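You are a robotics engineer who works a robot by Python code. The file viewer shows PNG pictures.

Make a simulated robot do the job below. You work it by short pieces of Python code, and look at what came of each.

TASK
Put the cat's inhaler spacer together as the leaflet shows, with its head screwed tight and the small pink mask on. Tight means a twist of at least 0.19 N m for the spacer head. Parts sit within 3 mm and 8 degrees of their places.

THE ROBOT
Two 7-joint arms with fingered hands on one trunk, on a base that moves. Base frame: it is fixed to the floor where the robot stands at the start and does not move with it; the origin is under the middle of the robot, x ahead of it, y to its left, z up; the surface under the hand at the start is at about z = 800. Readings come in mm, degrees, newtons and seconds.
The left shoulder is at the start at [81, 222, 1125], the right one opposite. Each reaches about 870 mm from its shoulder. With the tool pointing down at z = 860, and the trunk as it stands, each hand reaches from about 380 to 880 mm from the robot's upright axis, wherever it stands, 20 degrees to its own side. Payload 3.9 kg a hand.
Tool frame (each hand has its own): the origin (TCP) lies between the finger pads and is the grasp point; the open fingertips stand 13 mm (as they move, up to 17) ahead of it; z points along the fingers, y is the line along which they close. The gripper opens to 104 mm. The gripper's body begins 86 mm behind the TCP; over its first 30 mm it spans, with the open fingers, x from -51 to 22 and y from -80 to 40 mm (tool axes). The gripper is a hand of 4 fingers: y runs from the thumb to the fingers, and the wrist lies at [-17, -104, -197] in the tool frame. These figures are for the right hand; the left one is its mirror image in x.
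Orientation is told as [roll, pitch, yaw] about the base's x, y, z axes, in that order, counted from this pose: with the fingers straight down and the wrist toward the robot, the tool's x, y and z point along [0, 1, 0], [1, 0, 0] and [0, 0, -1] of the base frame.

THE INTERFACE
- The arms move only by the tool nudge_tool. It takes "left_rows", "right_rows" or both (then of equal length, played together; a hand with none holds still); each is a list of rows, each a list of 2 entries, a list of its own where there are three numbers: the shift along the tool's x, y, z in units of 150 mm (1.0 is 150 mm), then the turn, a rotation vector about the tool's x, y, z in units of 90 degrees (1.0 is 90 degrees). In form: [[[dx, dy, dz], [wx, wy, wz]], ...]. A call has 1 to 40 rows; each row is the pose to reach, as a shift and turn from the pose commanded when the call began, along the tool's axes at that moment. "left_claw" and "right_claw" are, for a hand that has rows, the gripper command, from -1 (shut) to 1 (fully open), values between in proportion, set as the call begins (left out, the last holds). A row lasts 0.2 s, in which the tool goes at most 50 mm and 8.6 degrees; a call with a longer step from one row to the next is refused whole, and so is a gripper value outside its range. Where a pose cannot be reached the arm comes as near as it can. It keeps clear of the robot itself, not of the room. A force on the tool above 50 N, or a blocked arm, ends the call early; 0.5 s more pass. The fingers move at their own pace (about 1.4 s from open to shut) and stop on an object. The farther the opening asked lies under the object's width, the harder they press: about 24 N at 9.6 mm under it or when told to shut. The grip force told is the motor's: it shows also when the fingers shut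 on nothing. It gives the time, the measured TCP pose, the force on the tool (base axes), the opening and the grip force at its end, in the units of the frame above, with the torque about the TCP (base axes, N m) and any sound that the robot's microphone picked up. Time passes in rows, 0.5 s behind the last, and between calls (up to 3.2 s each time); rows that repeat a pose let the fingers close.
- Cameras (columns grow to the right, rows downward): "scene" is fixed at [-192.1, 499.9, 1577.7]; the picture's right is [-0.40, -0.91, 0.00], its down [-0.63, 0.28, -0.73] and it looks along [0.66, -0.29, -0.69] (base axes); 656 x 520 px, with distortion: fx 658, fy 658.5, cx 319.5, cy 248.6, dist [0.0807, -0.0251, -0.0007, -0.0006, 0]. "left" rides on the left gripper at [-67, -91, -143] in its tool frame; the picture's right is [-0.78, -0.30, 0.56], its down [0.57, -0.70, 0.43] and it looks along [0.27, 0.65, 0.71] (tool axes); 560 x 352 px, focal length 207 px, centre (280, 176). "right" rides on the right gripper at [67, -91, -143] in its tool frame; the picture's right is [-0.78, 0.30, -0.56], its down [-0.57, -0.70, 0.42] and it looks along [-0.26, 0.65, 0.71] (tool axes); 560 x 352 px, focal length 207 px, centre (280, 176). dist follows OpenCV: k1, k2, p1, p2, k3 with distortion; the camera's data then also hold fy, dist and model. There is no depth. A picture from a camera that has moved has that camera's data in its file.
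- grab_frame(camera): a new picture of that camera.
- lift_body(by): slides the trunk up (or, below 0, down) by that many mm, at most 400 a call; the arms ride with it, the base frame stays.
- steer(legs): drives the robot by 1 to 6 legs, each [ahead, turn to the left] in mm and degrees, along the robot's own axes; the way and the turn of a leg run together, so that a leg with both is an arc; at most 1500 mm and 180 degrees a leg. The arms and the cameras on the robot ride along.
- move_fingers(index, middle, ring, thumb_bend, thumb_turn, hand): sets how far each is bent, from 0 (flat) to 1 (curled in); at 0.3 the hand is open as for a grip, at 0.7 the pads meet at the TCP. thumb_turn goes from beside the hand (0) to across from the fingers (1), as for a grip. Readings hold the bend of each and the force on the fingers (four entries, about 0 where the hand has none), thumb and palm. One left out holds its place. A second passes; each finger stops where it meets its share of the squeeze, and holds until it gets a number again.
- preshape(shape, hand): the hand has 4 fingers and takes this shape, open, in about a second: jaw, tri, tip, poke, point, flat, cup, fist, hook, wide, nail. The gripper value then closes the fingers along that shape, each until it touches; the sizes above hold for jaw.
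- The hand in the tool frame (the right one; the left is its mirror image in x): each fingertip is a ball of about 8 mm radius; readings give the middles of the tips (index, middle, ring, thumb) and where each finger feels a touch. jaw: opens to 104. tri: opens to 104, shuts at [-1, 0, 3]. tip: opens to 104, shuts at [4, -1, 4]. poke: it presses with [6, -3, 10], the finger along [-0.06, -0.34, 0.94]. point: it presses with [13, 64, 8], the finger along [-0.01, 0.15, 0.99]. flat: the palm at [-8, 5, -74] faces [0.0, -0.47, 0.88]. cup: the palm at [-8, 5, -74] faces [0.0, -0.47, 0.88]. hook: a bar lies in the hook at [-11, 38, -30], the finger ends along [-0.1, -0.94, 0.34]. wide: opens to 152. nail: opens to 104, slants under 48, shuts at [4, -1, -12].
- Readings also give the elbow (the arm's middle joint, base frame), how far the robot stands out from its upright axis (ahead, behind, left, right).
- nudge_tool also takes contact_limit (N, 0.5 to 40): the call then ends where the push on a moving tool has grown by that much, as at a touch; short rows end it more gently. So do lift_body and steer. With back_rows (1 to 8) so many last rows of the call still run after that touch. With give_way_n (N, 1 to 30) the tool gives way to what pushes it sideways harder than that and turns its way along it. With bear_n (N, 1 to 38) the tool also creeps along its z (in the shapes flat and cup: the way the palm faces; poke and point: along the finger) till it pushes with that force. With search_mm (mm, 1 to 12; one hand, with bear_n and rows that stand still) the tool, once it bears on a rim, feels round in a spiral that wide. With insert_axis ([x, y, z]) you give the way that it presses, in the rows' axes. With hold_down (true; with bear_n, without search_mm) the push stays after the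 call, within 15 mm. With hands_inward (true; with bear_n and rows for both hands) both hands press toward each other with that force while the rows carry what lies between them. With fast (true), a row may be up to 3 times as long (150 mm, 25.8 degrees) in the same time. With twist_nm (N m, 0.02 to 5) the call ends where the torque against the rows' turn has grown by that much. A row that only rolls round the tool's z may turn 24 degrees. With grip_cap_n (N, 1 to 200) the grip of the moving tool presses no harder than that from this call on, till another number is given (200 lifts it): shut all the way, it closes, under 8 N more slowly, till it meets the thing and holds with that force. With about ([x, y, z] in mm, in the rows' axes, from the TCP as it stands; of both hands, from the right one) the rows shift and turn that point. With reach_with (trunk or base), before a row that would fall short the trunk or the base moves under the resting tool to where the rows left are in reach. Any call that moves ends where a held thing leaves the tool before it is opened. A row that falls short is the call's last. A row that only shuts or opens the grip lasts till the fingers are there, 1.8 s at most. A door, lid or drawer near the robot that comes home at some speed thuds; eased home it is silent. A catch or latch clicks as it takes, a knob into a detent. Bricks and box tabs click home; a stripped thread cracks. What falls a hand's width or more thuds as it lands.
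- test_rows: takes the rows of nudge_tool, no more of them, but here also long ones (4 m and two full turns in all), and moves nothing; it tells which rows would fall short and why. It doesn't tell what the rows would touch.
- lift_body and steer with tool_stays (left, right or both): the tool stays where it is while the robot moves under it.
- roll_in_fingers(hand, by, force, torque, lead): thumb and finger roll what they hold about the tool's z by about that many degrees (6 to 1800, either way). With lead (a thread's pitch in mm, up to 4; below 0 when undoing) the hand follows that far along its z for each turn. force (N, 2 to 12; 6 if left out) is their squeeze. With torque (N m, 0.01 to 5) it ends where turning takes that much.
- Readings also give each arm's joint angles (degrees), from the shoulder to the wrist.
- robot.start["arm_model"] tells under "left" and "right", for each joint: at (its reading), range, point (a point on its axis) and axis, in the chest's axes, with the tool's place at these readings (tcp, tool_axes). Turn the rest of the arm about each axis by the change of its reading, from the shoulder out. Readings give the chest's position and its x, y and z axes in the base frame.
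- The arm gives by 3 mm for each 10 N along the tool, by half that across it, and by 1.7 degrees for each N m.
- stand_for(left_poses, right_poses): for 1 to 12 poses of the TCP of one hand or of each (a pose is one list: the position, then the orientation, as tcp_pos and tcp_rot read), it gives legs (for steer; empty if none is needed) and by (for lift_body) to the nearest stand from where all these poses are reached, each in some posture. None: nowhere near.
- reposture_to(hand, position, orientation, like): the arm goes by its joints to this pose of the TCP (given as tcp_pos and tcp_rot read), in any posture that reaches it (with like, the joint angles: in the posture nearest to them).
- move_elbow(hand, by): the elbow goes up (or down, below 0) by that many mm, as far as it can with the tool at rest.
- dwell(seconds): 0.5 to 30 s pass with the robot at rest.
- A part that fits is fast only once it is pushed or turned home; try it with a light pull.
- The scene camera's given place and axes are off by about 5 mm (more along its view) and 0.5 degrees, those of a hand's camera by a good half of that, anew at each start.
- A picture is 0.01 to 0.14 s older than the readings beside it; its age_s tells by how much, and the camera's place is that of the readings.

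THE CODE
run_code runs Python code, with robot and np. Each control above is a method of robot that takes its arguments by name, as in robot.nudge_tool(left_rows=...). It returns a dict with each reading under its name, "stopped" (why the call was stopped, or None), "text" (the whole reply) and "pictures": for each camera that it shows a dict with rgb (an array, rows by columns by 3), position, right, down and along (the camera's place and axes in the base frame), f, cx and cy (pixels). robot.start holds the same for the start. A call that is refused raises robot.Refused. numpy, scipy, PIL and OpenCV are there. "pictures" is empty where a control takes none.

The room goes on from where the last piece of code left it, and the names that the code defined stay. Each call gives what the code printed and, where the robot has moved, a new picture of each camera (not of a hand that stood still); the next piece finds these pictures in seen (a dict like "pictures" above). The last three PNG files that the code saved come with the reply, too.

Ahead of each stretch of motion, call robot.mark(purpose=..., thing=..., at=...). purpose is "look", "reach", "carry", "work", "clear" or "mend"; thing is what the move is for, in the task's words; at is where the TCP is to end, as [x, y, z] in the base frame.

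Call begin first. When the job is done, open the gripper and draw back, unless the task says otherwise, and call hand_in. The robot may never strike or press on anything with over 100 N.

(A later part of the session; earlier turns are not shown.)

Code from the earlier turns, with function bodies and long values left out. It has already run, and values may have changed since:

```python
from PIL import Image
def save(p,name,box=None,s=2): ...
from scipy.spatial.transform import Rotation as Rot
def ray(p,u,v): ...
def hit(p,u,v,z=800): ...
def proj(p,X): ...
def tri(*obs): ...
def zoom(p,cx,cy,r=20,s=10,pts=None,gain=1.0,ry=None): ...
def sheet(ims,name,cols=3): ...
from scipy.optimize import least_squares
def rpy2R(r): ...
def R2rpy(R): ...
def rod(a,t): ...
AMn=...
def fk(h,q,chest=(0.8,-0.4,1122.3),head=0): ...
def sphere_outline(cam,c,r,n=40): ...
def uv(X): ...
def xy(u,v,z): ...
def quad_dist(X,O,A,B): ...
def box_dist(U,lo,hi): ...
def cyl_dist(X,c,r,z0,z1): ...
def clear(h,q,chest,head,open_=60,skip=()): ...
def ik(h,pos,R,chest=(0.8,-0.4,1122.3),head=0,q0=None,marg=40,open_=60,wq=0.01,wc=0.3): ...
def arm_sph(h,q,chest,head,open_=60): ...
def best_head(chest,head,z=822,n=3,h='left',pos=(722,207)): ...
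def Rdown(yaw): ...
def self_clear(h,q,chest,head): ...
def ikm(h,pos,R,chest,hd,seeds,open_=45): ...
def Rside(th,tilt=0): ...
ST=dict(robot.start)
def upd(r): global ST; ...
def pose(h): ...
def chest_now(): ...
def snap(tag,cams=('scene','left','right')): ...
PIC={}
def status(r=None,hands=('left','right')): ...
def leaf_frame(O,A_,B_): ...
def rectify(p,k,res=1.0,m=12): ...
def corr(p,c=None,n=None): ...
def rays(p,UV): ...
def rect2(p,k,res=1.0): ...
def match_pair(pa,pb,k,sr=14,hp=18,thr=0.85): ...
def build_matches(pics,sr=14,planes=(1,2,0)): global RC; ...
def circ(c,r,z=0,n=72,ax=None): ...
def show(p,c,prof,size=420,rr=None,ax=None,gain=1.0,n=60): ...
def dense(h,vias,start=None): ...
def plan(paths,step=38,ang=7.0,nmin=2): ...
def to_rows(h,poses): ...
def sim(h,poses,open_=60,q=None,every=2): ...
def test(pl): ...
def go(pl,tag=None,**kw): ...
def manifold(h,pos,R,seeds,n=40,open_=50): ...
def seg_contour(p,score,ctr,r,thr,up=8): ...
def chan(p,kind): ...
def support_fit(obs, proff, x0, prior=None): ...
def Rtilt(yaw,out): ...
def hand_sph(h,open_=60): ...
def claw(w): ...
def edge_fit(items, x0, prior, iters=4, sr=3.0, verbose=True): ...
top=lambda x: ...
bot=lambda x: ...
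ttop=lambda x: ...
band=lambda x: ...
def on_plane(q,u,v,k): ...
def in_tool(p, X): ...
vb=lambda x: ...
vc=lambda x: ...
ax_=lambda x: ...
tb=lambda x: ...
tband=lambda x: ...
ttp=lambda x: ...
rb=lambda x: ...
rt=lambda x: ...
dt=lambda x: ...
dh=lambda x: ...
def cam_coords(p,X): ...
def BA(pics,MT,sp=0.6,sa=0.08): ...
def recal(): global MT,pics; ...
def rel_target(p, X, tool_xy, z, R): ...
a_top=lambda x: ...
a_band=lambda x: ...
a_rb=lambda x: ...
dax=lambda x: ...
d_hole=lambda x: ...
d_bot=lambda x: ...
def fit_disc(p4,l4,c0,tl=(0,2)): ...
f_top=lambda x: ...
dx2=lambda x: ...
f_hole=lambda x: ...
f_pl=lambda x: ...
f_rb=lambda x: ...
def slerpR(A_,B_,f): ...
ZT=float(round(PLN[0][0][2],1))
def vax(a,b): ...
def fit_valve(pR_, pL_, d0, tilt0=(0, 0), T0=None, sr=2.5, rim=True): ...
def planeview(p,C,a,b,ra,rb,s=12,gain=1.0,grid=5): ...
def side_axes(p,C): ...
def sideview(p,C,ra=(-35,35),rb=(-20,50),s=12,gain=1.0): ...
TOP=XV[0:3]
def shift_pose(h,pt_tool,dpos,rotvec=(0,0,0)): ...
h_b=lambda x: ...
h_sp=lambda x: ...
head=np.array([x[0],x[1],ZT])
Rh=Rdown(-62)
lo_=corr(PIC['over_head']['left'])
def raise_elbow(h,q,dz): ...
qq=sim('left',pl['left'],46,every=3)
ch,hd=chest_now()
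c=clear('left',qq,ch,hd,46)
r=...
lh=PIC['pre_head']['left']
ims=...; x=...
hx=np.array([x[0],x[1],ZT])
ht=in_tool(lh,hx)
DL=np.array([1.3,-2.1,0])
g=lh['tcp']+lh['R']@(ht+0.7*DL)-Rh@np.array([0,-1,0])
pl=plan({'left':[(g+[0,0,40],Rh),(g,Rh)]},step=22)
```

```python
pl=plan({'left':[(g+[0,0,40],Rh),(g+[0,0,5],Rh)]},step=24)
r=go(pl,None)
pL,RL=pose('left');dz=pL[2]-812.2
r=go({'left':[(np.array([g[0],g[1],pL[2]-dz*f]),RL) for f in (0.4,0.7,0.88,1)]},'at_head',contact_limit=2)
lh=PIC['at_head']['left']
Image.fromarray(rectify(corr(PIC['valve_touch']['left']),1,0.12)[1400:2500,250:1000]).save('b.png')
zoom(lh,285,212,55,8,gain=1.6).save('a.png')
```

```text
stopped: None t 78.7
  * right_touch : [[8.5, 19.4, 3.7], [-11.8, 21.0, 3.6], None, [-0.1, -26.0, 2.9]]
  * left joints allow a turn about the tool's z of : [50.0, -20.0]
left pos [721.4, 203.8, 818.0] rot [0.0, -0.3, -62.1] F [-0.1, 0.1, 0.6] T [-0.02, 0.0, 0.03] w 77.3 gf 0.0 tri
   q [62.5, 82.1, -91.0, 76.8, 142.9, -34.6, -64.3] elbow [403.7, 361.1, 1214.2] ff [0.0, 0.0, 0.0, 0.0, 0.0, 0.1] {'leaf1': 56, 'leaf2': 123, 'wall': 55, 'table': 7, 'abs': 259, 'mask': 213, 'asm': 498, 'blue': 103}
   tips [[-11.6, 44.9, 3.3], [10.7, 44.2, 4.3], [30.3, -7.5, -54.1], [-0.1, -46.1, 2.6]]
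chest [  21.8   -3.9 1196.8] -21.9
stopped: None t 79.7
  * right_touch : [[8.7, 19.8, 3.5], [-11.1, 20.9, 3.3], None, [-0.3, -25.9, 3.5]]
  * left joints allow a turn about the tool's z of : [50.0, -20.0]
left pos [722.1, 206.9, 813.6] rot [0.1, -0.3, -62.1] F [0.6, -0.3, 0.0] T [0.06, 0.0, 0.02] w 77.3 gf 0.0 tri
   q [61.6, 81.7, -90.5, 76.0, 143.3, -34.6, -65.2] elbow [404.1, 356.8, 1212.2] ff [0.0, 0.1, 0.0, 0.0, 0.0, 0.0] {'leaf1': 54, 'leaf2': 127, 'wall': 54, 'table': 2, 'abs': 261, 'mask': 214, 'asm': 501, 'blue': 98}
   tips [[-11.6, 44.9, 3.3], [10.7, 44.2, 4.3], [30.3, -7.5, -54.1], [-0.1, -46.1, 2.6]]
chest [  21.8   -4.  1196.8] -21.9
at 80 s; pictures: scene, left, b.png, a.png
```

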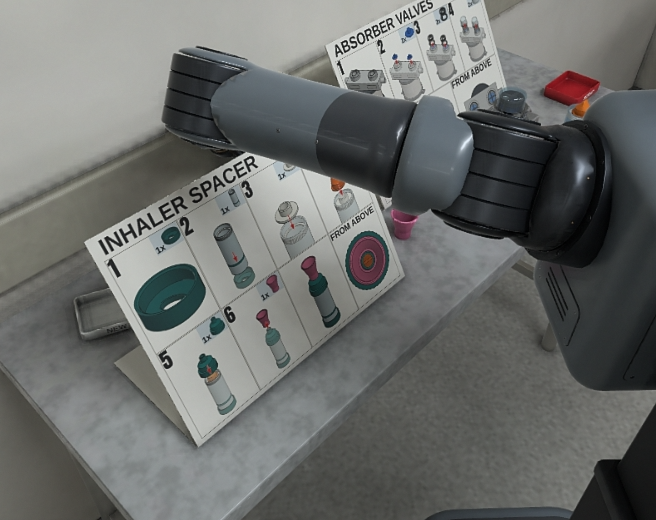

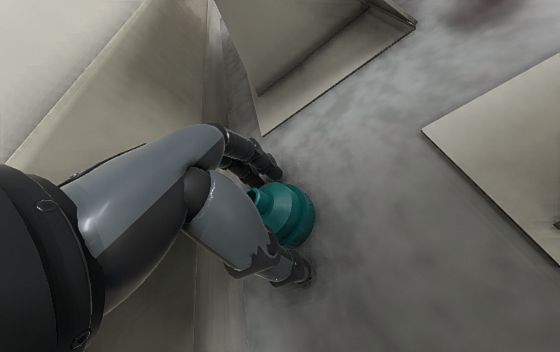

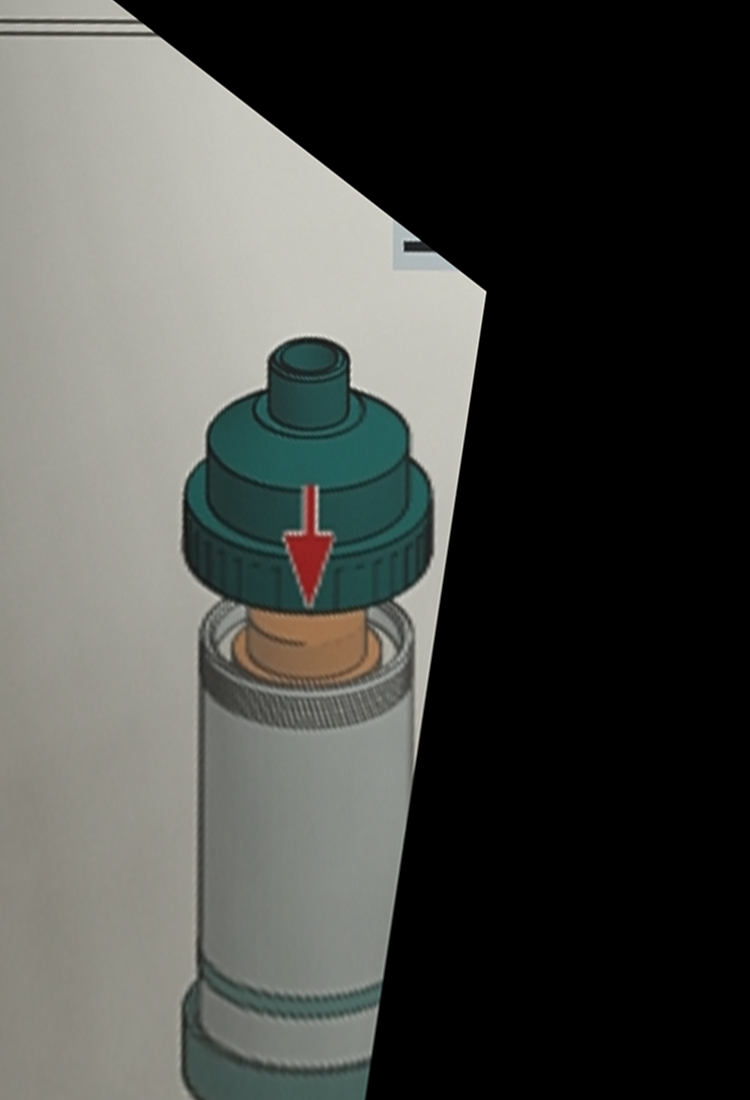

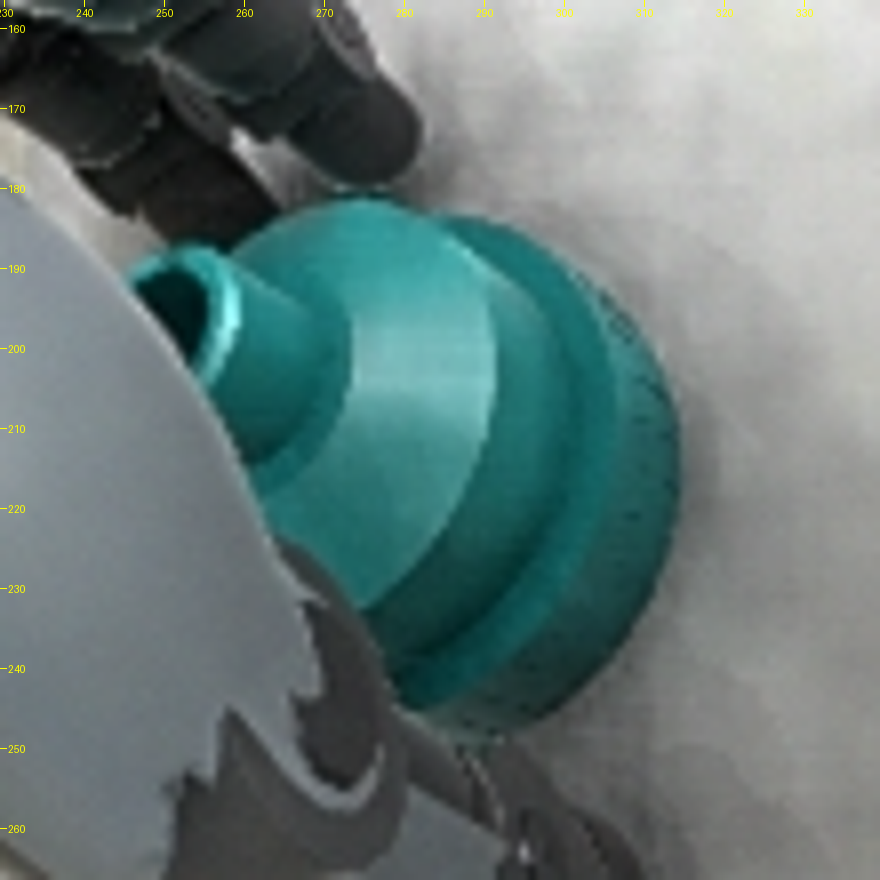

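```python
x,ims=edge_fit([(lh,h_b,(-30,50),'white',1),(lh,lambda x:([x[0],x[1],ZT+x[5]],x[6],None),(-60,60),'white',-1),(lh,lambda x:([x[0],x[1],ZT+x[5]],x[6],None),(-140,-95),'white',1)],[721,204.7,28.2,51.3,6.4,29.2,23.06],[5,5,0.1,0.5,0.5,0.1,0.1],sr=3)
print(in_tool(lh,[x[0],x[1],ZT]))
pL,RL=pose('left')
r=go({'left':[(pL,RL)]*7},'head_grip',left_claw=-1,grip_cap_n=22)
pL,RL=pose('left')
robot.mark(purpose='carry',thing='spacer head',at=[568,-354,930])
r=go({'left':[(pL+[0,0,k],RL) for k in (4,14,30,48,60)]},'head_up')
sheet([zoom(PIC['head_grip']['left'],285,212,50,6,gain=1.6),zoom(PIC['head_up']['left'],285,212,50,6,gain=1.4)],'a.png',2)
```

```text
[722.22, 203.46, 28.23, 51.3, 6.4, 29.23, 23.07] rms px [0.2, 0.28, 0.79]
[-1.5  3.  15. ]
stopped: None t 82.5
  * left_mean force : [-0.04, 0.05, 0.12]
  * left_touch : [[-6.3, 22.4, 3.9], [9.0, 23.2, 3.5], None, [1.2, -30.6, 3.0]]
  * right_mean force : [-0.26, 0.43, 0.08]
  * right_touch : [[9.5, 19.7, 3.9], [-10.8, 21.0, 3.4], None, [-0.3, -26.1, 2.2]]
  * left joints allow a turn about the tool's z of : [50.0, -20.0]
left pos [722.0, 206.9, 813.5] rot [0.0, -0.3, -62.1] F [-0.4, 0.4, 0.5] T [0.03, 0.03, -0.02] w 43.1 gf 21.9 tri
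   q [61.6, 81.7, -90.5, 76.0, 143.3, -34.6, -65.2] elbow [404.1, 356.8, 1212.2] ff [10.9, 11.8, 0.1, 0.0, 22.1, 0.0] {'leaf1': 54, 'leaf2': 127, 'wall': 54, 'table': 2, 'abs': 261, 'mask': 215, 'asm': 504, 'blue': 98}
   tips [[-8.7, 28.0, 3.2], [10.2, 26.9, 4.0], [29.7, -6.2, -62.9], [1.0, -34.9, 2.4]]
chest [  21.8   -4.  1196.8] -21.9
stopped: None t 84.0
  * left_touch : [[-7.2, 23.3, 3.6], [9.3, 23.5, 3.5], None, [1.4, -30.7, 3.0]]
  * right_touch : [[9.2, 20.3, 4.1], [-11.0, 20.5, 4.5], None, [-0.1, -26.1, 2.9]]
  * left joints allow a turn about the tool's z of : [70.0, -10.0]
left pos [721.7, 208.5, 873.1] rot [0.1, -0.3, -62.1] F [-0.5, 0.0, 0.1] T [0.02, 0.04, 0.01] w 43.1 gf 21.4 tri
   q [67.1, 88.5, -90.5, 83.3, 138.3, -37.7, -57.7] elbow [388.2, 372.0, 1241.6] ff [10.8, 11.9, 0.0, 0.1, 21.9, 0.0] {'leaf1': 78, 'leaf2': 102, 'wall': 54, 'table': 61, 'abs': 260, 'mask': 219, 'asm': 504, 'blue': 126}
   tips [[-8.7, 28.0, 3.2], [10.2, 26.9, 4.0], [29.8, -5.1, -64.9], [1.0, -34.9, 2.4]]
chest [  21.9   -4.  1196.8] -21.9
at 84 s; pictures: scene, left, a.png
```

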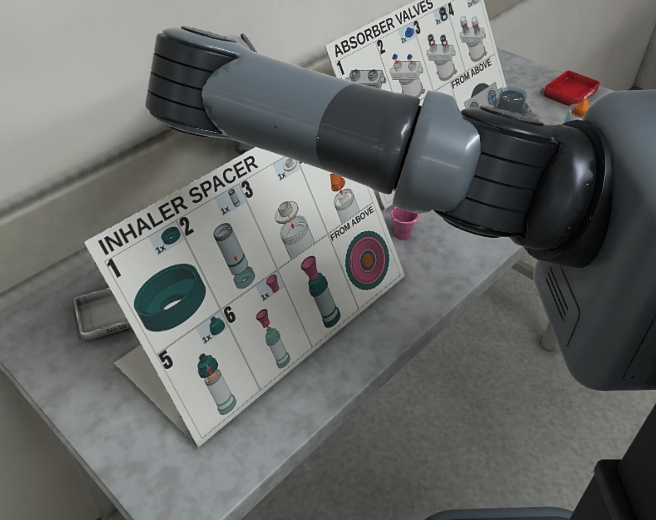

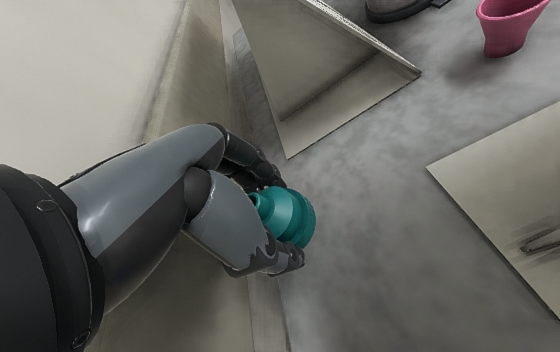

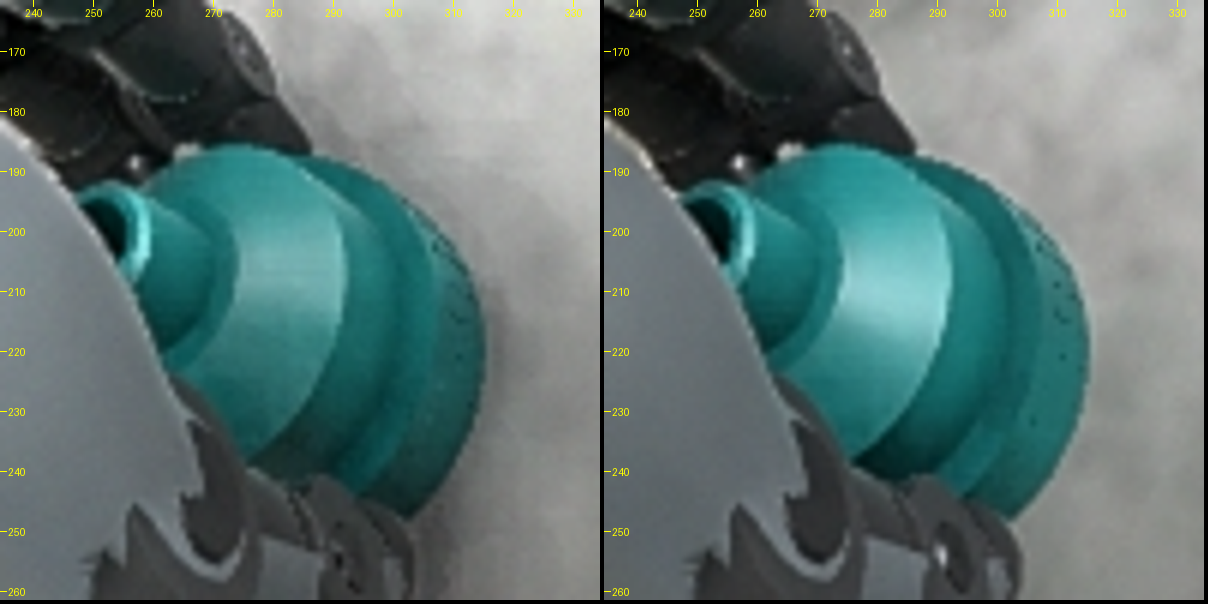

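```python
pL,RL=pose('left');HT=np.array([0.5,-2.0,15.0])
AX=np.array([568.3,-353.8])
def over(yaw,zb): R=Rdown(yaw);return np.array([AX[0],AX[1],zb])-R@HT,R
Y0=0
pl=plan({'left':[(pL+[0,0,150],RL),(pL+[-8,-15,245],RL),([665,20,1135],Rdown(-55)),([605,-220,1085],Rdown(-28)),over(Y0-3,990),over(Y0,950)]})
print(len(pl['left']));q1=sim('left',pl['left'],32,every=3);test(pl)
turn=[over(y,912) for y in np.arange(Y0,-126,-10)]
sim('left',turn,40,q=q1)
print(robot.test_rows(left_rows=to_rows('left',pl['left'][::2]+[pl['left'][-1]]+turn+turn[::-1]))['text'])
```

```text
26
0 [721.7 208.5 881.6] [ 68.  90. -91.  84. 138. -38. -57.] 0.0 elb [ 386.  375. 1246.] [75, 100, 54, 70, 262, 220, 506, 126] 291
3 [721.7 208.5 981.8] [ 77.  97. -88.  90. 133. -47. -48.] 0.0 elb [ 360.  389. 1279.] [83, 69, 54, 170, 274, 252, 515, 170] 291
6 [ 718.   201.9 1093.4] [ 86. 101. -83.  91. 129. -60. -39.] 0.0 elb [ 344.  394. 1299.] [151, 82, 60, 282, 304, 317, 537, 258] 288
9 [ 689.8  113.2 1131.5] [ 92. 100. -81. 104. 119. -58. -17.] 0.0 elb [ 347.  389. 1307.] [115, 57, 117, 320, 246, 311, 465, 336] 285
12 [ 661.     5.  1134.7] [ 95.  92. -82. 113. 103. -54.  11.] 0.0 elb [ 378.  361. 1312.] [134, 89, 181, 323, 180, 291, 371, 415] 274
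15 [ 634.  -102.5 1119.2] [ 98.  77. -85. 116.  84. -55.  43.] 0.0 elb [ 423.  303. 1314.] [207, 131, 243, 307, 132, 283, 276, 440] 252
18 [ 608.2 -207.4 1089.1] [100.  57. -89. 109.  70. -64.  74.] 0.0 elb [ 459.  205. 1310.] [204, 165, 303, 277, 97, 304, 188, 447] 234
21 [ 582.  -309.4 1051.2] [102.  32. -91.  91.  68. -75.  95.] 0.0 elb [ 455.   79. 1292.] [207, 196, 355, 239, 89, 359, 119, 488] 205
24 [ 570.3 -354.3  973.5] [ 99.  14. -96.  74.  67. -78. 107.] 0.0 elb [ 430.    6. 1245.] [208, 179, 396, 161, 74, 342, 39, 504] 193
25 [ 570.3 -354.3  965. ] [ 98.  13. -96.  73.  66. -78. 108.] 0.0 elb [ 429.    4. 1240.] [206, 175, 396, 153, 70, 337, 30, 503] 193
every row is in reach
left fingertips at the last pose, as now bent (base frame): [[598.0, -365.0, 962.0], [598.0, -345.0, 962.0], [565.0, -326.0, 1030.0], [534.0, -355.0, 963.0]]
0 [ 570.3 -354.3  927. ] [ 95.  11. -99.  71.  64. -75. 110.] 0.0 elb [ 426.   -1. 1220.] [197, 150, 396, 115, 57, 313, 5, 494] 192
2 [ 570. -355.  927.] [  95.   19. -100.   79.   59.  -62.   97.] 0.0 elb [ 445.   31. 1229.] [177, 153, 382, 115, 67, 306, 5, 472] 201
4 [ 569.5 -355.5  927. ] [  94.   24. -101.   83.   59.  -49.   79.] 0.0 elb [ 456.   56. 1233.] [164, 161, 362, 115, 69, 299, 6, 456] 208
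6 [ 568.9 -355.8  927. ] [  93.   27. -100.   82.   68.  -36.   54.] 0.0 elb [ 461.   70. 1235.] [159, 172, 353, 115, 57, 296, 6, 448] 211
8 [ 568.2 -355.9  927. ] [ 89.  27. -92.  77.  89. -35.  13.] 0.0 elb [ 463.   74. 1218.] [143, 182, 349, 115, 50, 296, 5, 432] 213
10 [ 567.5 -355.7  927. ] [ 84.  22. -79.  64. 104. -48. -27.] 0.0 elb [ 456.   59. 1187.] [129, 171, 346, 115, 45, 281, 5, 422] 207
12 [ 566.9 -355.3  927. ] [ 84.  10. -68.  41. 112. -66. -60.] 0.0 elb [ 430.   10. 1176.] [163, 163, 323, 115, 44, 282, 5, 457] 192
every row is in reach
left fingertips at the last pose, as now bent (base frame): [[598.0, -365.0, 924.0], [598.0, -345.0, 924.0], [565.0, -326.0, 992.0], [534.0, -355.0, 925.0]]
at 84 s; pictures: scene
```

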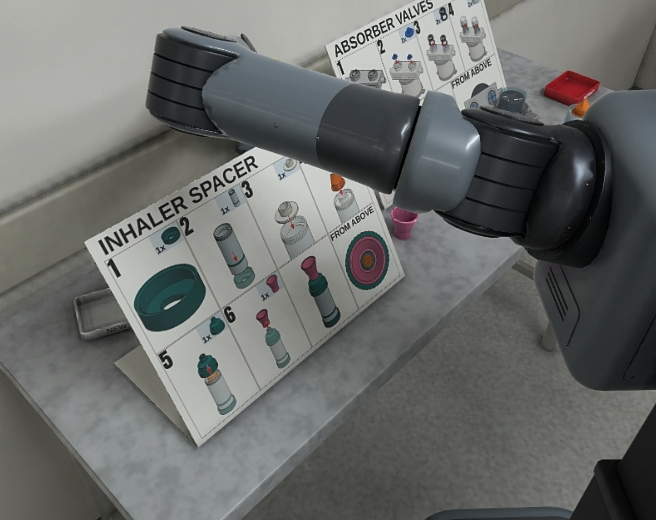

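```python
pl=plan({'left':[(pL+[0,0,150],RL),(pL+[-8,-15,245],RL),([665,20,1135],Rdown(-55)),([605,-220,1085],Rdown(-28)),over(Y0-2,985),over(Y0,955),over(Y0,937)]})
robot.mark(purpose='carry',thing='spacer head',at=[570,-354,933])
r=go(pl,'hov_head')
p9=PIC['hov_head']['right'];l9=PIC['hov_head']['left']
sheet([sideview(p9,TOP,(-42,42),(-22,72),9,gain=1.3),zoom(l9,305,228,58,7)],'a.png',2)
```

```text
stopped: None t 89.6
  * left_touch : [[-6.7, 22.8, 3.6], [9.7, 22.9, 3.7], None, [1.4, -29.2, 3.1]]
  * right_touch : [[9.2, 20.2, 4.1], [-10.7, 21.0, 4.2], None, [-0.2, -25.5, 2.9]]
  * left joints allow a turn about the tool's z of : [120.0, -30.0]
left pos [570.9, -354.5, 952.7] rot [0.1, 0.1, 0.1] F [-0.1, 0.6, -1.4] T [0.01, -0.02, -0.03] w 42.5 gf 22.3 tri
   q [98.6, 12.4, -98.7, 71.9, 67.7, -75.6, 108.9] elbow [425.1, 1.2, 1240.8] ff [10.9, 11.5, 0.0, 0.1, 21.2, 0.1] {'leaf1': 210, 'leaf2': 172, 'wall': 396, 'table': 141, 'abs': 67, 'mask': 335, 'asm': 18, 'blue': 505}
   tips [[-8.7, 27.3, 3.7], [11.7, 27.6, 4.2], [30.5, -4.1, -63.7], [-0.4, -35.6, 2.1]]
chest [  21.7   -4.5 1196.1] -21.9
at 90 s; pictures: scene, left, a.png
```

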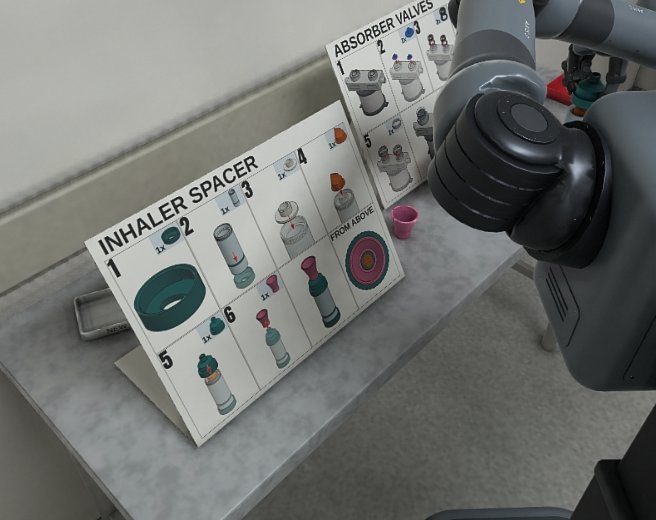

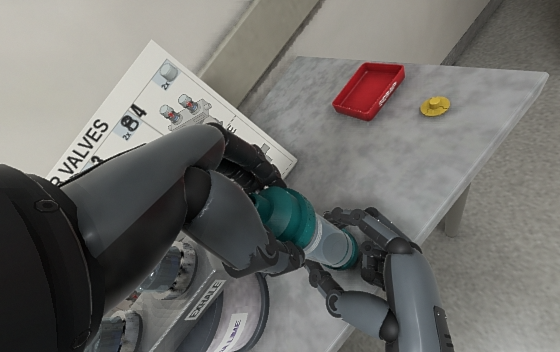

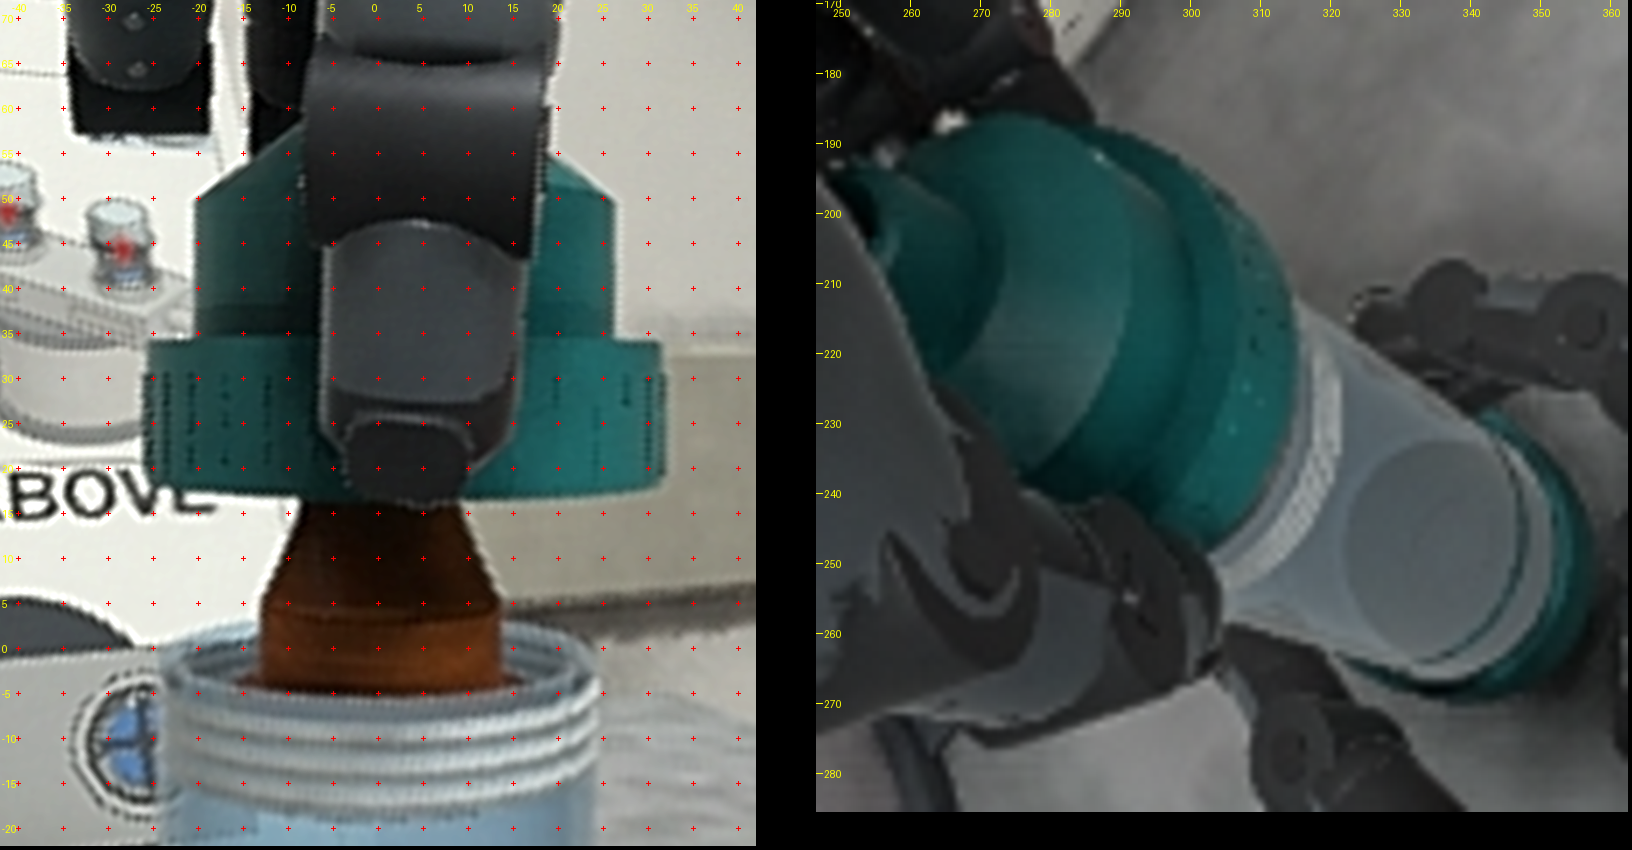

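```python
def fit_head_L(l9,dz,T0=(568,-354),d0=(0,0),sr=2.5):
    zt=918.3
    it=[(l9,lambda x:([x[0],x[1],ZT+33.5],24.1,None),(-40,80),'red',2),
        (l9,lambda x:([x[0],x[1],ZT],27.1,None),(-50,0),'white',1),
        (l9,lambda x:([x[0],x[1],ZT+17.6],24.3,None),(-30,120),'white',-1),
        (l9,lambda x:([x[0],x[1],zt-x[4]],24.7,None),(-20,70),'white',-1),
        (l9,lambda x:([x[0]+x[2],x[1]+x[3],zt+dz],28.4,None),(-40,55),'white',1),
        (l9,lambda x:([x[0]+x[2],x[1]+x[3],zt+dz+x[5]],23.2,None),(-50,55),'white',-1),
        (l9,lambda x:([x[0]+x[2],x[1]+x[3],zt+dz+x[5]],23.2,None),(-130,-95),'white',-1)]
    x,ims=edge_fit(it,[*T0,*d0,11,30.5],[4,4,5,5,2,1.5],sr=sr,iters=5);print('head - tube',x[2:4],'tube',x[:2]);return x,ims
x,ims=fit_head_L(l9,18.3,d0=(0,-2.7));ims[0].save('a.png')
print('head bottom in tool',in_tool(l9,[x[0]+x[2],x[1]+x[3],918.3+18.3]))
```

```text
[569.1, -353.3, -1.09, -2.29, 7.98, 31.08] rms px [0.19, 0.16, 0.27, 0.22, 0.42, 0.35, 0.35]
head - tube [-1.1 -2.3] tube [ 569.1 -353.3]
head bottom in tool [-1.1 -2.9 16.1]
at 90 s; pictures: a.png
```

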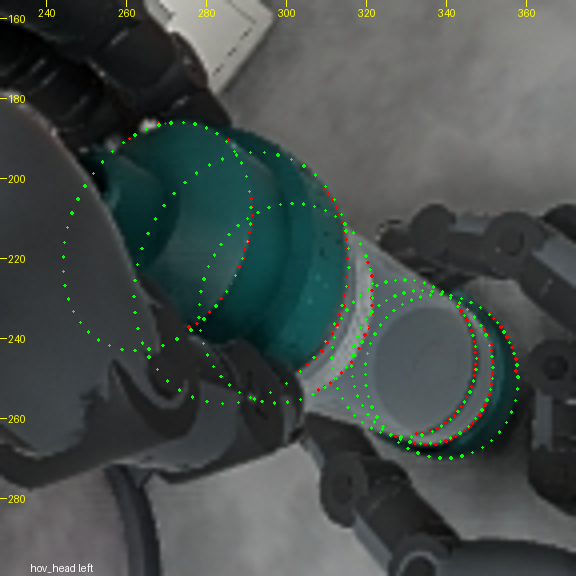

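```python
pL,RL=pose('left');d=np.array([1.2,2.6,0])
r=go({'left':[(pL+d*f+[0,0,-k],RL) for f,k in ((0.6,2),(1,7),(1,12),(1,15))]},'hov_head2')
p9=PIC['hov_head2']['right'];l9=PIC['hov_head2']['left']
x,ims=fit_head_L(l9,3.5,T0=(569,-353.3),d0=(0,0))
sheet([sideview(p9,TOP,(-40,40),(-22,45),11,gain=1.3),ims[0]],'a.png',2)
```

```text
stopped: None t 90.7
  * left_touch : [[-7.1, 22.7, 4.0], [9.4, 22.7, 4.5], None, [0.8, -30.5, 3.7]]
  * right_touch : [[8.4, 19.9, 4.2], [-10.1, 20.7, 3.9], None, [-1.0, -25.7, 2.7]]
  * left joints allow a turn about the tool's z of : [120.0, -30.0]
left pos [572.1, -353.1, 937.8] rot [0.1, 0.1, 0.0] F [0.5, 0.3, -0.1] T [-0.01, 0.02, 0.02] w 42.5 gf 21.6 tri
   q [97.1, 12.1, -99.5, 71.8, 66.4, -74.7, 109.6] elbow [428.6, -0.4, 1228.5] ff [11.0, 11.5, 0.0, 0.0, 21.1, 0.0] {'leaf1': 204, 'leaf2': 163, 'wall': 395, 'table': 126, 'abs': 62, 'mask': 324, 'asm': 4, 'blue': 501}
   tips [[-8.7, 27.3, 3.7], [11.7, 27.6, 4.2], [30.5, -4.1, -63.7], [-0.4, -35.6, 2.1]]
chest [  21.6   -4.7 1196.1] -21.9
[571.41, -353.16, 0.42, 0.19, 14.02, 29.8] rms px [0.2, 0.21, 0.21, 0.46, 0.23, 0.34, 0.14]
head - tube [0.4 0.2] tube [ 571.4 -353.2]
at 91 s; pictures: scene, left, a.png
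```

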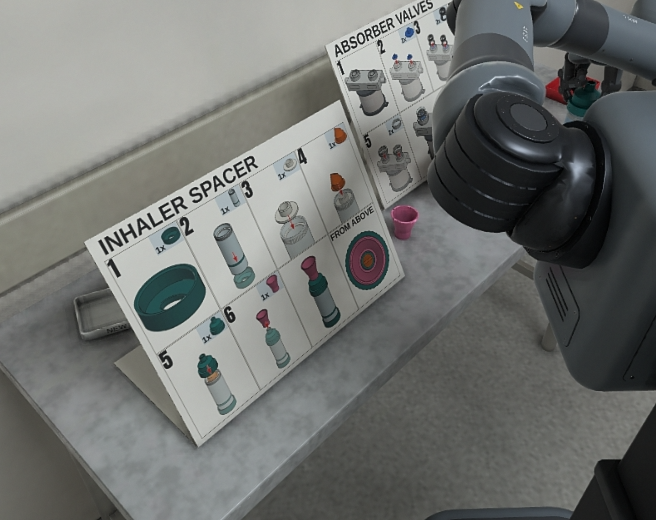

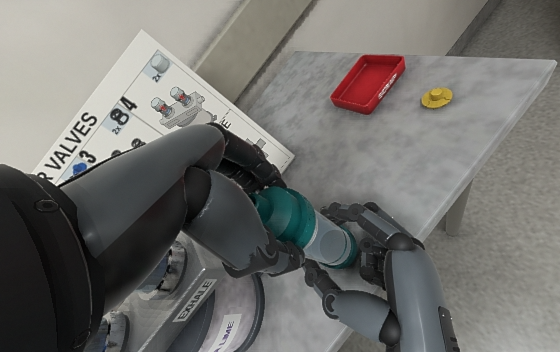

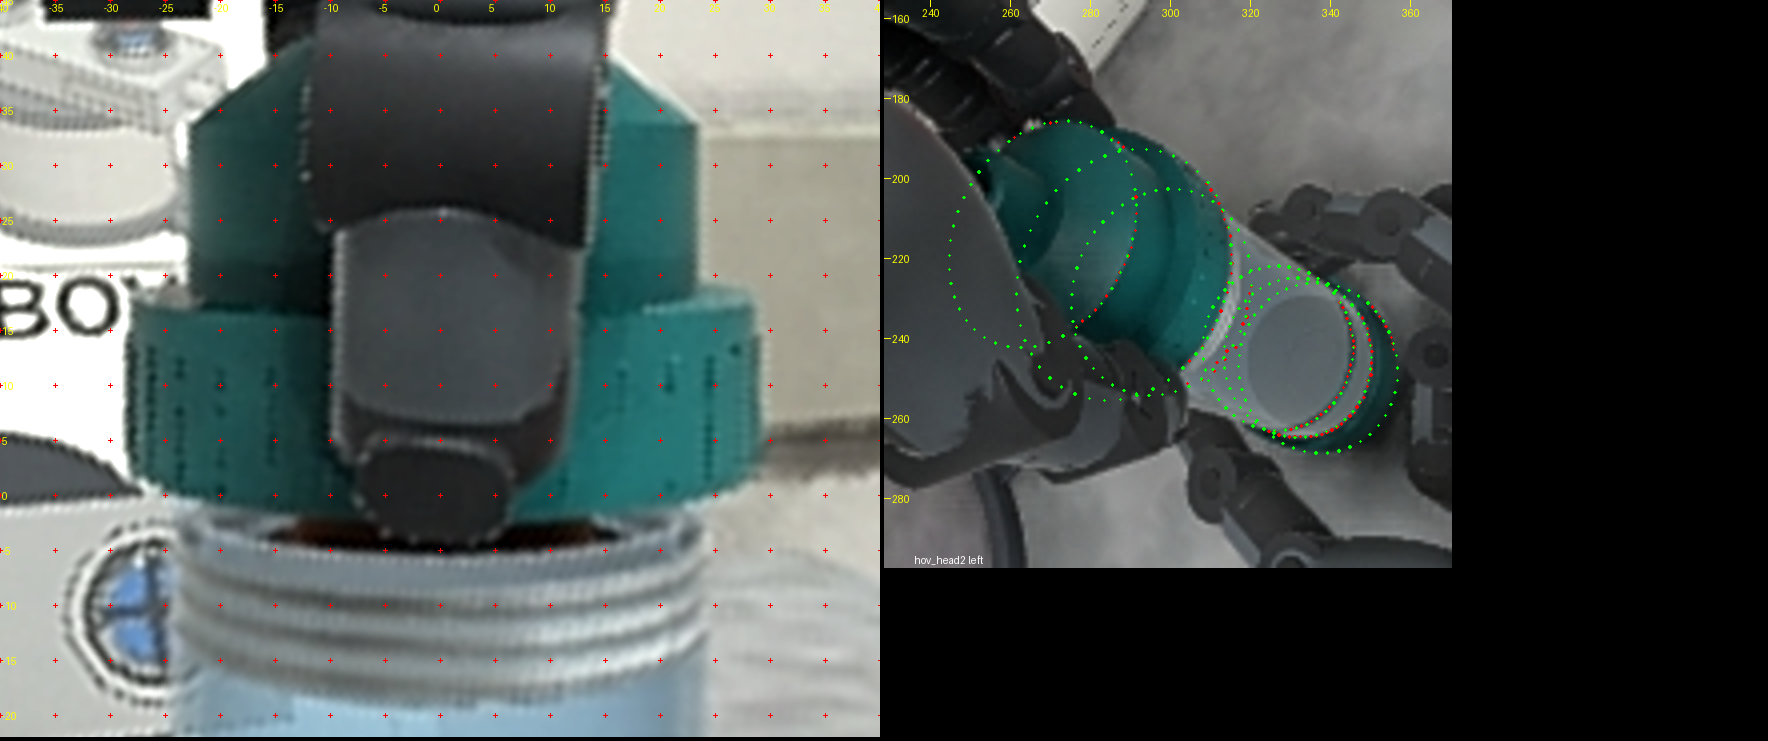

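```python
pL,RL=pose('left')
robot.mark(purpose='work',thing='set the spacer head on the thread',at=(pL+[0,0,-7]).tolist())
r=go({'left':[(pL+[0,0,-k],RL) for k in (1.5,3,4.5,6,7.5,9,10.5,12,13.5,15)]},'head_on',contact_limit=3)
p9=PIC['head_on']['right'];l9=PIC['head_on']['left']
sheet([sideview(p9,TOP,(-40,40),(-25,42),11,gain=1.3),zoom(l9,305,228,52,7)],'a.png',2)
```

```text
stopped: stopped in row 10 (left hand): the force on the tool changed by as much as was asked; the commanded pose now lies on the row's line, as far along as the tool got t 93.3
  * left_touch : [[-7.0, 23.5, 4.2], [8.9, 23.1, 4.7], None, [1.3, -30.5, 3.5]]
  * right_touch : [[8.5, 19.6, 4.1], [-11.1, 20.6, 3.8], None, [0.1, -26.1, 2.7]]
  * left joints allow a turn about the tool's z of : [70.0, -30.0]
  * stopped in row 10 (left hand) : the force on the tool changed by as much as was asked; the commanded pose now lies on the row's line, as far along as the tool got
left pos [572.3, -353.5, 925.8] rot [0.1, 0.0, 0.1] F [-0.6, -0.5, 1.0] T [-0.01, -0.05, 0.0] w 42.5 gf 21.2 tri
   q [96.0, 11.4, -100.1, 71.0, 65.3, -74.1, 110.1] elbow [425.7, -0.4, 1223.1] ff [11.1, 11.7, 0.0, 0.0, 21.0, 0.1] {'leaf1': 200, 'leaf2': 156, 'wall': 395, 'table': 115, 'abs': 56, 'mask': 316, 'asm': -6, 'blue': 497}
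   tips [[-8.7, 27.3, 3.7], [10.9, 27.7, 4.3], [30.5, -4.1, -63.7], [-0.4, -35.6, 2.1]]
chest [  21.5   -4.6 1196. ] -21.9
at 93 s; pictures: scene, left, a.png
```

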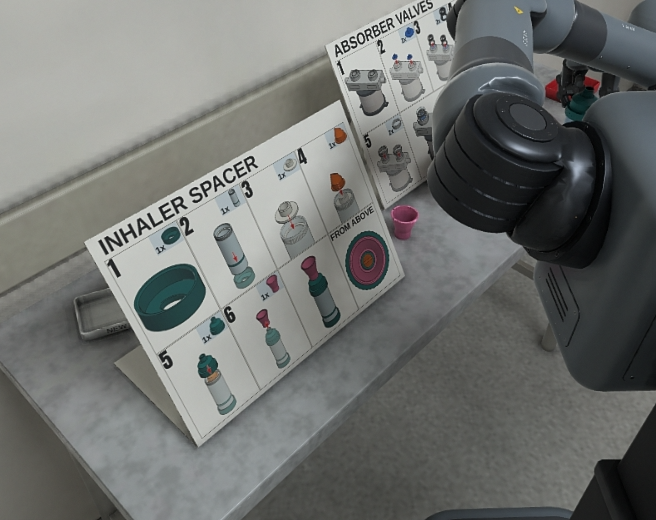

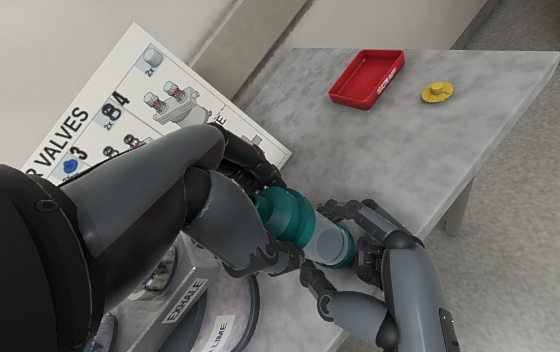

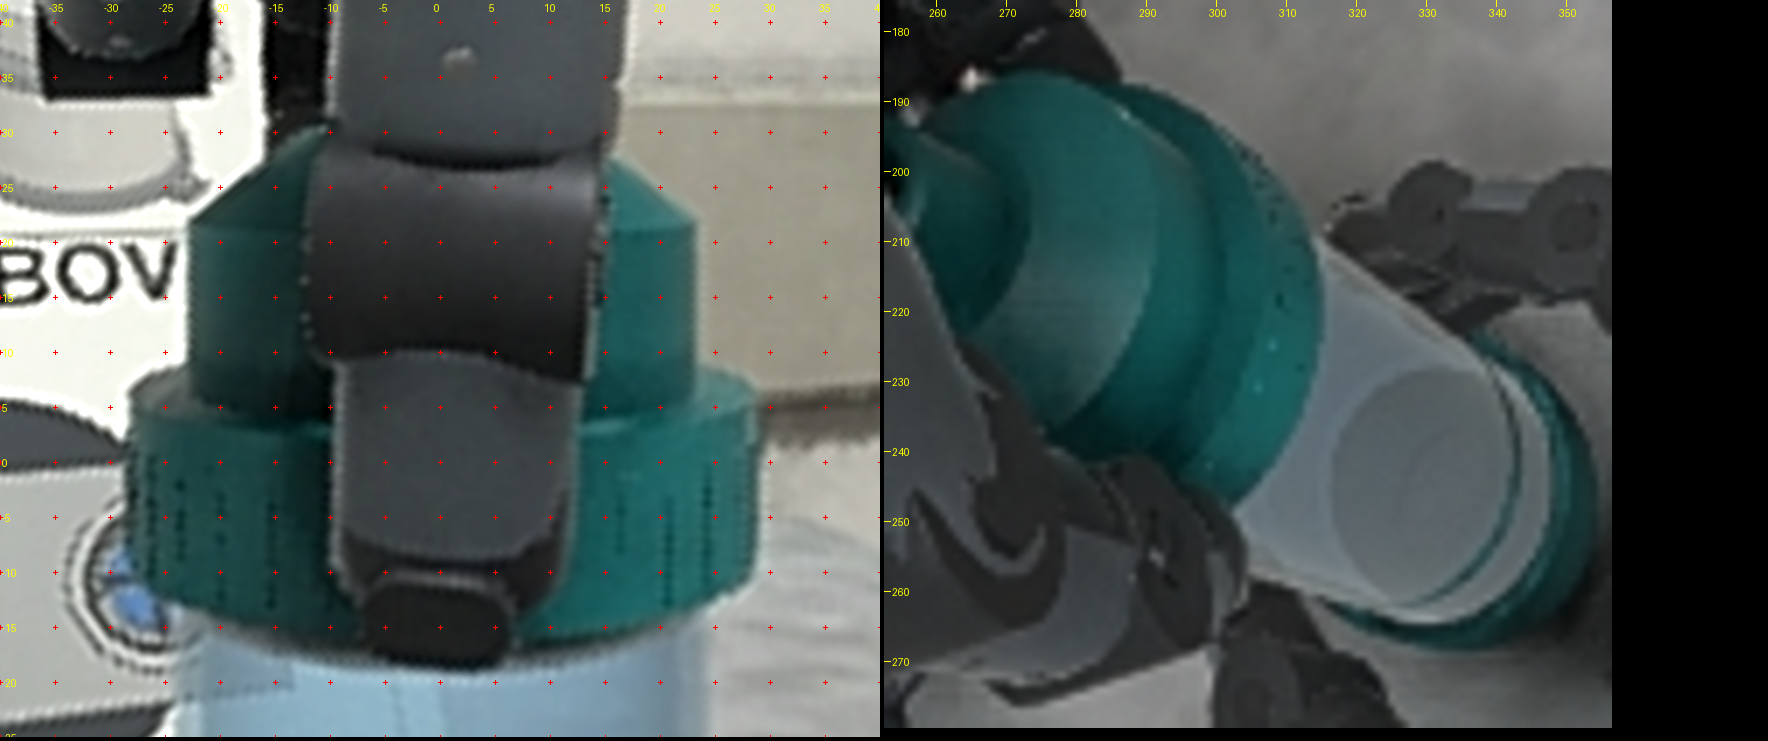

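```python
HC=np.array([0.7,-3.0,4.0])
def twist_poses(angles,down=0.0,lead=3.0):
    p,R=pose('left');c=p+R@HC;out=[]
    for i,a in enumerate(angles):
        R2=Rot.from_euler('z',-a,degrees=True).as_matrix()@R
        out.append((c+[0,0,-down*min(1,(i+1)/2)-lead*a/360]-R2@HC,R2))
    return out
for A_ in (80,100,115):
    tp=twist_poses(np.linspace(0,A_,int(A_/7.5)+1)[1:],0.8);test({'left':tp})
sim('left',tp,35)
```

```text
every row is in reach
left fingertips at the last pose, as now bent (base frame): [[564.0, -384.0, 921.0], [584.0, -381.0, 921.0], [597.0, -346.0, 989.0], [562.0, -320.0, 922.0]]
every row is in reach
left fingertips at the last pose, as now bent (base frame): [[553.0, -380.0, 921.0], [573.0, -385.0, 921.0], [597.0, -356.0, 989.0], [573.0, -320.0, 922.0]]
every row is in reach
left fingertips at the last pose, as now bent (base frame): [[547.0, -375.0, 921.0], [564.0, -385.0, 921.0], [595.0, -364.0, 988.0], [581.0, -322.0, 921.0]]
0 [ 572.2 -353.9  925.3] [  96.   14. -101.   74.   63.  -69.  105.] 0.0 elb [ 433.   10. 1228.] [192, 152, 392, 113, 59, 313, -2, 489] 195
2 [ 571.8 -354.6  924.8] [  95.   19. -102.   80.   60.  -59.   95.] 0.0 elb [ 446.   33. 1233.] [178, 155, 381, 113, 66, 307, -1, 474] 201
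4 [ 571.2 -355.2  924.7] [  95.   24. -102.   82.   59.  -49.   82.] 0.0 elb [ 454.   52. 1236.] [169, 160, 366, 113, 66, 300, -1, 461] 206
6 [ 570.5 -355.6  924.6] [  95.   26. -102.   83.   64.  -39.   64.] 0.0 elb [ 459.   64. 1238.] [164, 167, 357, 113, 61, 296, -1, 454] 210
8 [ 569.7 -355.9  924.4] [  94.   27. -100.   80.   78.  -32.   37.] 0.0 elb [ 461.   70. 1236.] [159, 176, 353, 112, 54, 299, 0, 448] 211
10 [ 568.9 -355.9  924.3] [ 89.  26. -91.  74.  94. -36.   3.] 0.0 elb [ 462.   71. 1214.] [141, 179, 351, 112, 50, 294, 0, 431] 212
12 [ 568.1 -355.6  924.2] [ 84.  22. -80.  64. 106. -47. -27.] 0.0 elb [ 456.   59. 1189.] [131, 172, 346, 112, 49, 282, 0, 423] 208
14 [ 567.4 -355.2  924. ] [ 83.  14. -72.  49. 112. -60. -52.] 0.0 elb [ 440.   27. 1177.] [148, 166, 328, 112, 47, 280, 0, 442] 197
at 93 s; pictures: scene
```

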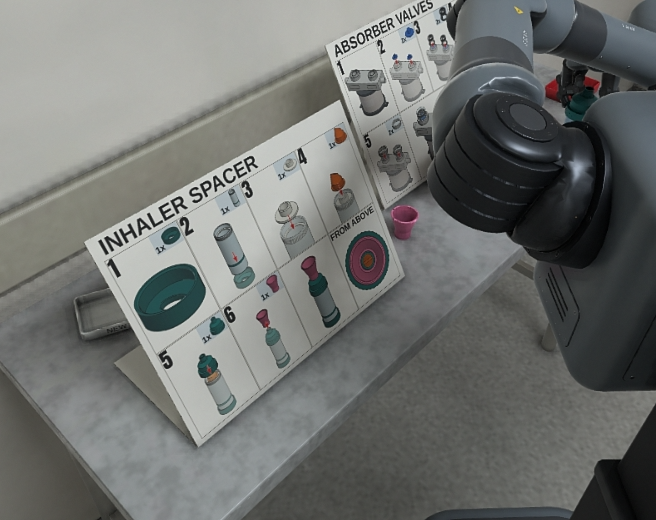

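```python
def ramp(total,step):
    n=int(np.ceil(abs(total)/step))+1;w=np.ones(n);w[0]=w[-1]=0.5;return np.cumsum(w)/w.sum()*total
def head_view(tag):
    p=PIC[tag]['right'];return sideview(p,TOP,(-40,40),(-30,45),9,gain=1.3)
robot.mark(purpose='work',thing='screw the spacer head on',at=[568,-355,924])
r=go({'left':twist_poses(ramp(110,6.5),1.0)},'tw1',twist_nm=0.12,grip_cap_n=13)
status(None,('right',))
sheet([head_view('head_on'),head_view('tw1')],'a.png',2)
```

```text
stopped: None t 97.3
  * left_touch : [[-7.6, 23.1, 4.2], [10.4, 23.0, 4.0], None, [1.1, -30.9, 2.9]]
  * right_touch : [[8.8, 20.1, 3.9], [-11.0, 19.2, 2.8], None, [0.1, -25.6, 3.2]]
  * left joints allow a turn about the tool's z of : [10.0, -30.0]
left pos [566.3, -354.7, 925.7] rot [0.0, -0.5, -110.1] F [0.8, -1.7, 2.2] T [0.0, -0.03, 0.06] w 44.8 gf 12.8 tri
   q [83.7, 17.9, -75.7, 55.1, 112.4, -54.9, -44.6] elbow [447.0, 40.9, 1184.7] ff [6.8, 7.9, 0.0, 0.0, 13.7, 0.0] {'leaf1': 140, 'leaf2': 172, 'wall': 333, 'table': 113, 'abs': 49, 'mask': 283, 'asm': -5, 'blue': 434}
   tips [[-8.9, 27.8, 3.5], [10.9, 27.7, 4.3], [30.5, -4.1, -63.7], [0.8, -36.4, 3.2]]
chest [  21.5   -4.5 1196.4] -21.9
right pos [567.1, -356.7, 854.3] rot [78.0, 0.2, -57.9] F [-0.4, 1.2, -0.1] T [-0.07, -0.04, -0.02] w 37.1 gf 19.6 tri
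   q [5.9, 30.0, -20.1, 84.5, -135.9, 0.5, -110.7] elbow [6.9, -384.6, 944.1] ff [8.9, 10.3, 0.1, 0.0, 20.6, 0.1] {'leaf1': 414, 'leaf2': 150, 'wall': 445, 'table': 14, 'abs': 83, 'mask': 331, 'asm': -8, 'blue': 689}
   tips [[8.9, 24.9, 4.1], [-11.8, 24.8, 2.8], [-29.9, -3.9, -64.6], [0.5, -32.3, 2.7]]
chest [  21.5   -4.5 1196.4] -21.9
at 97 s; pictures: scene, left, a.png
```

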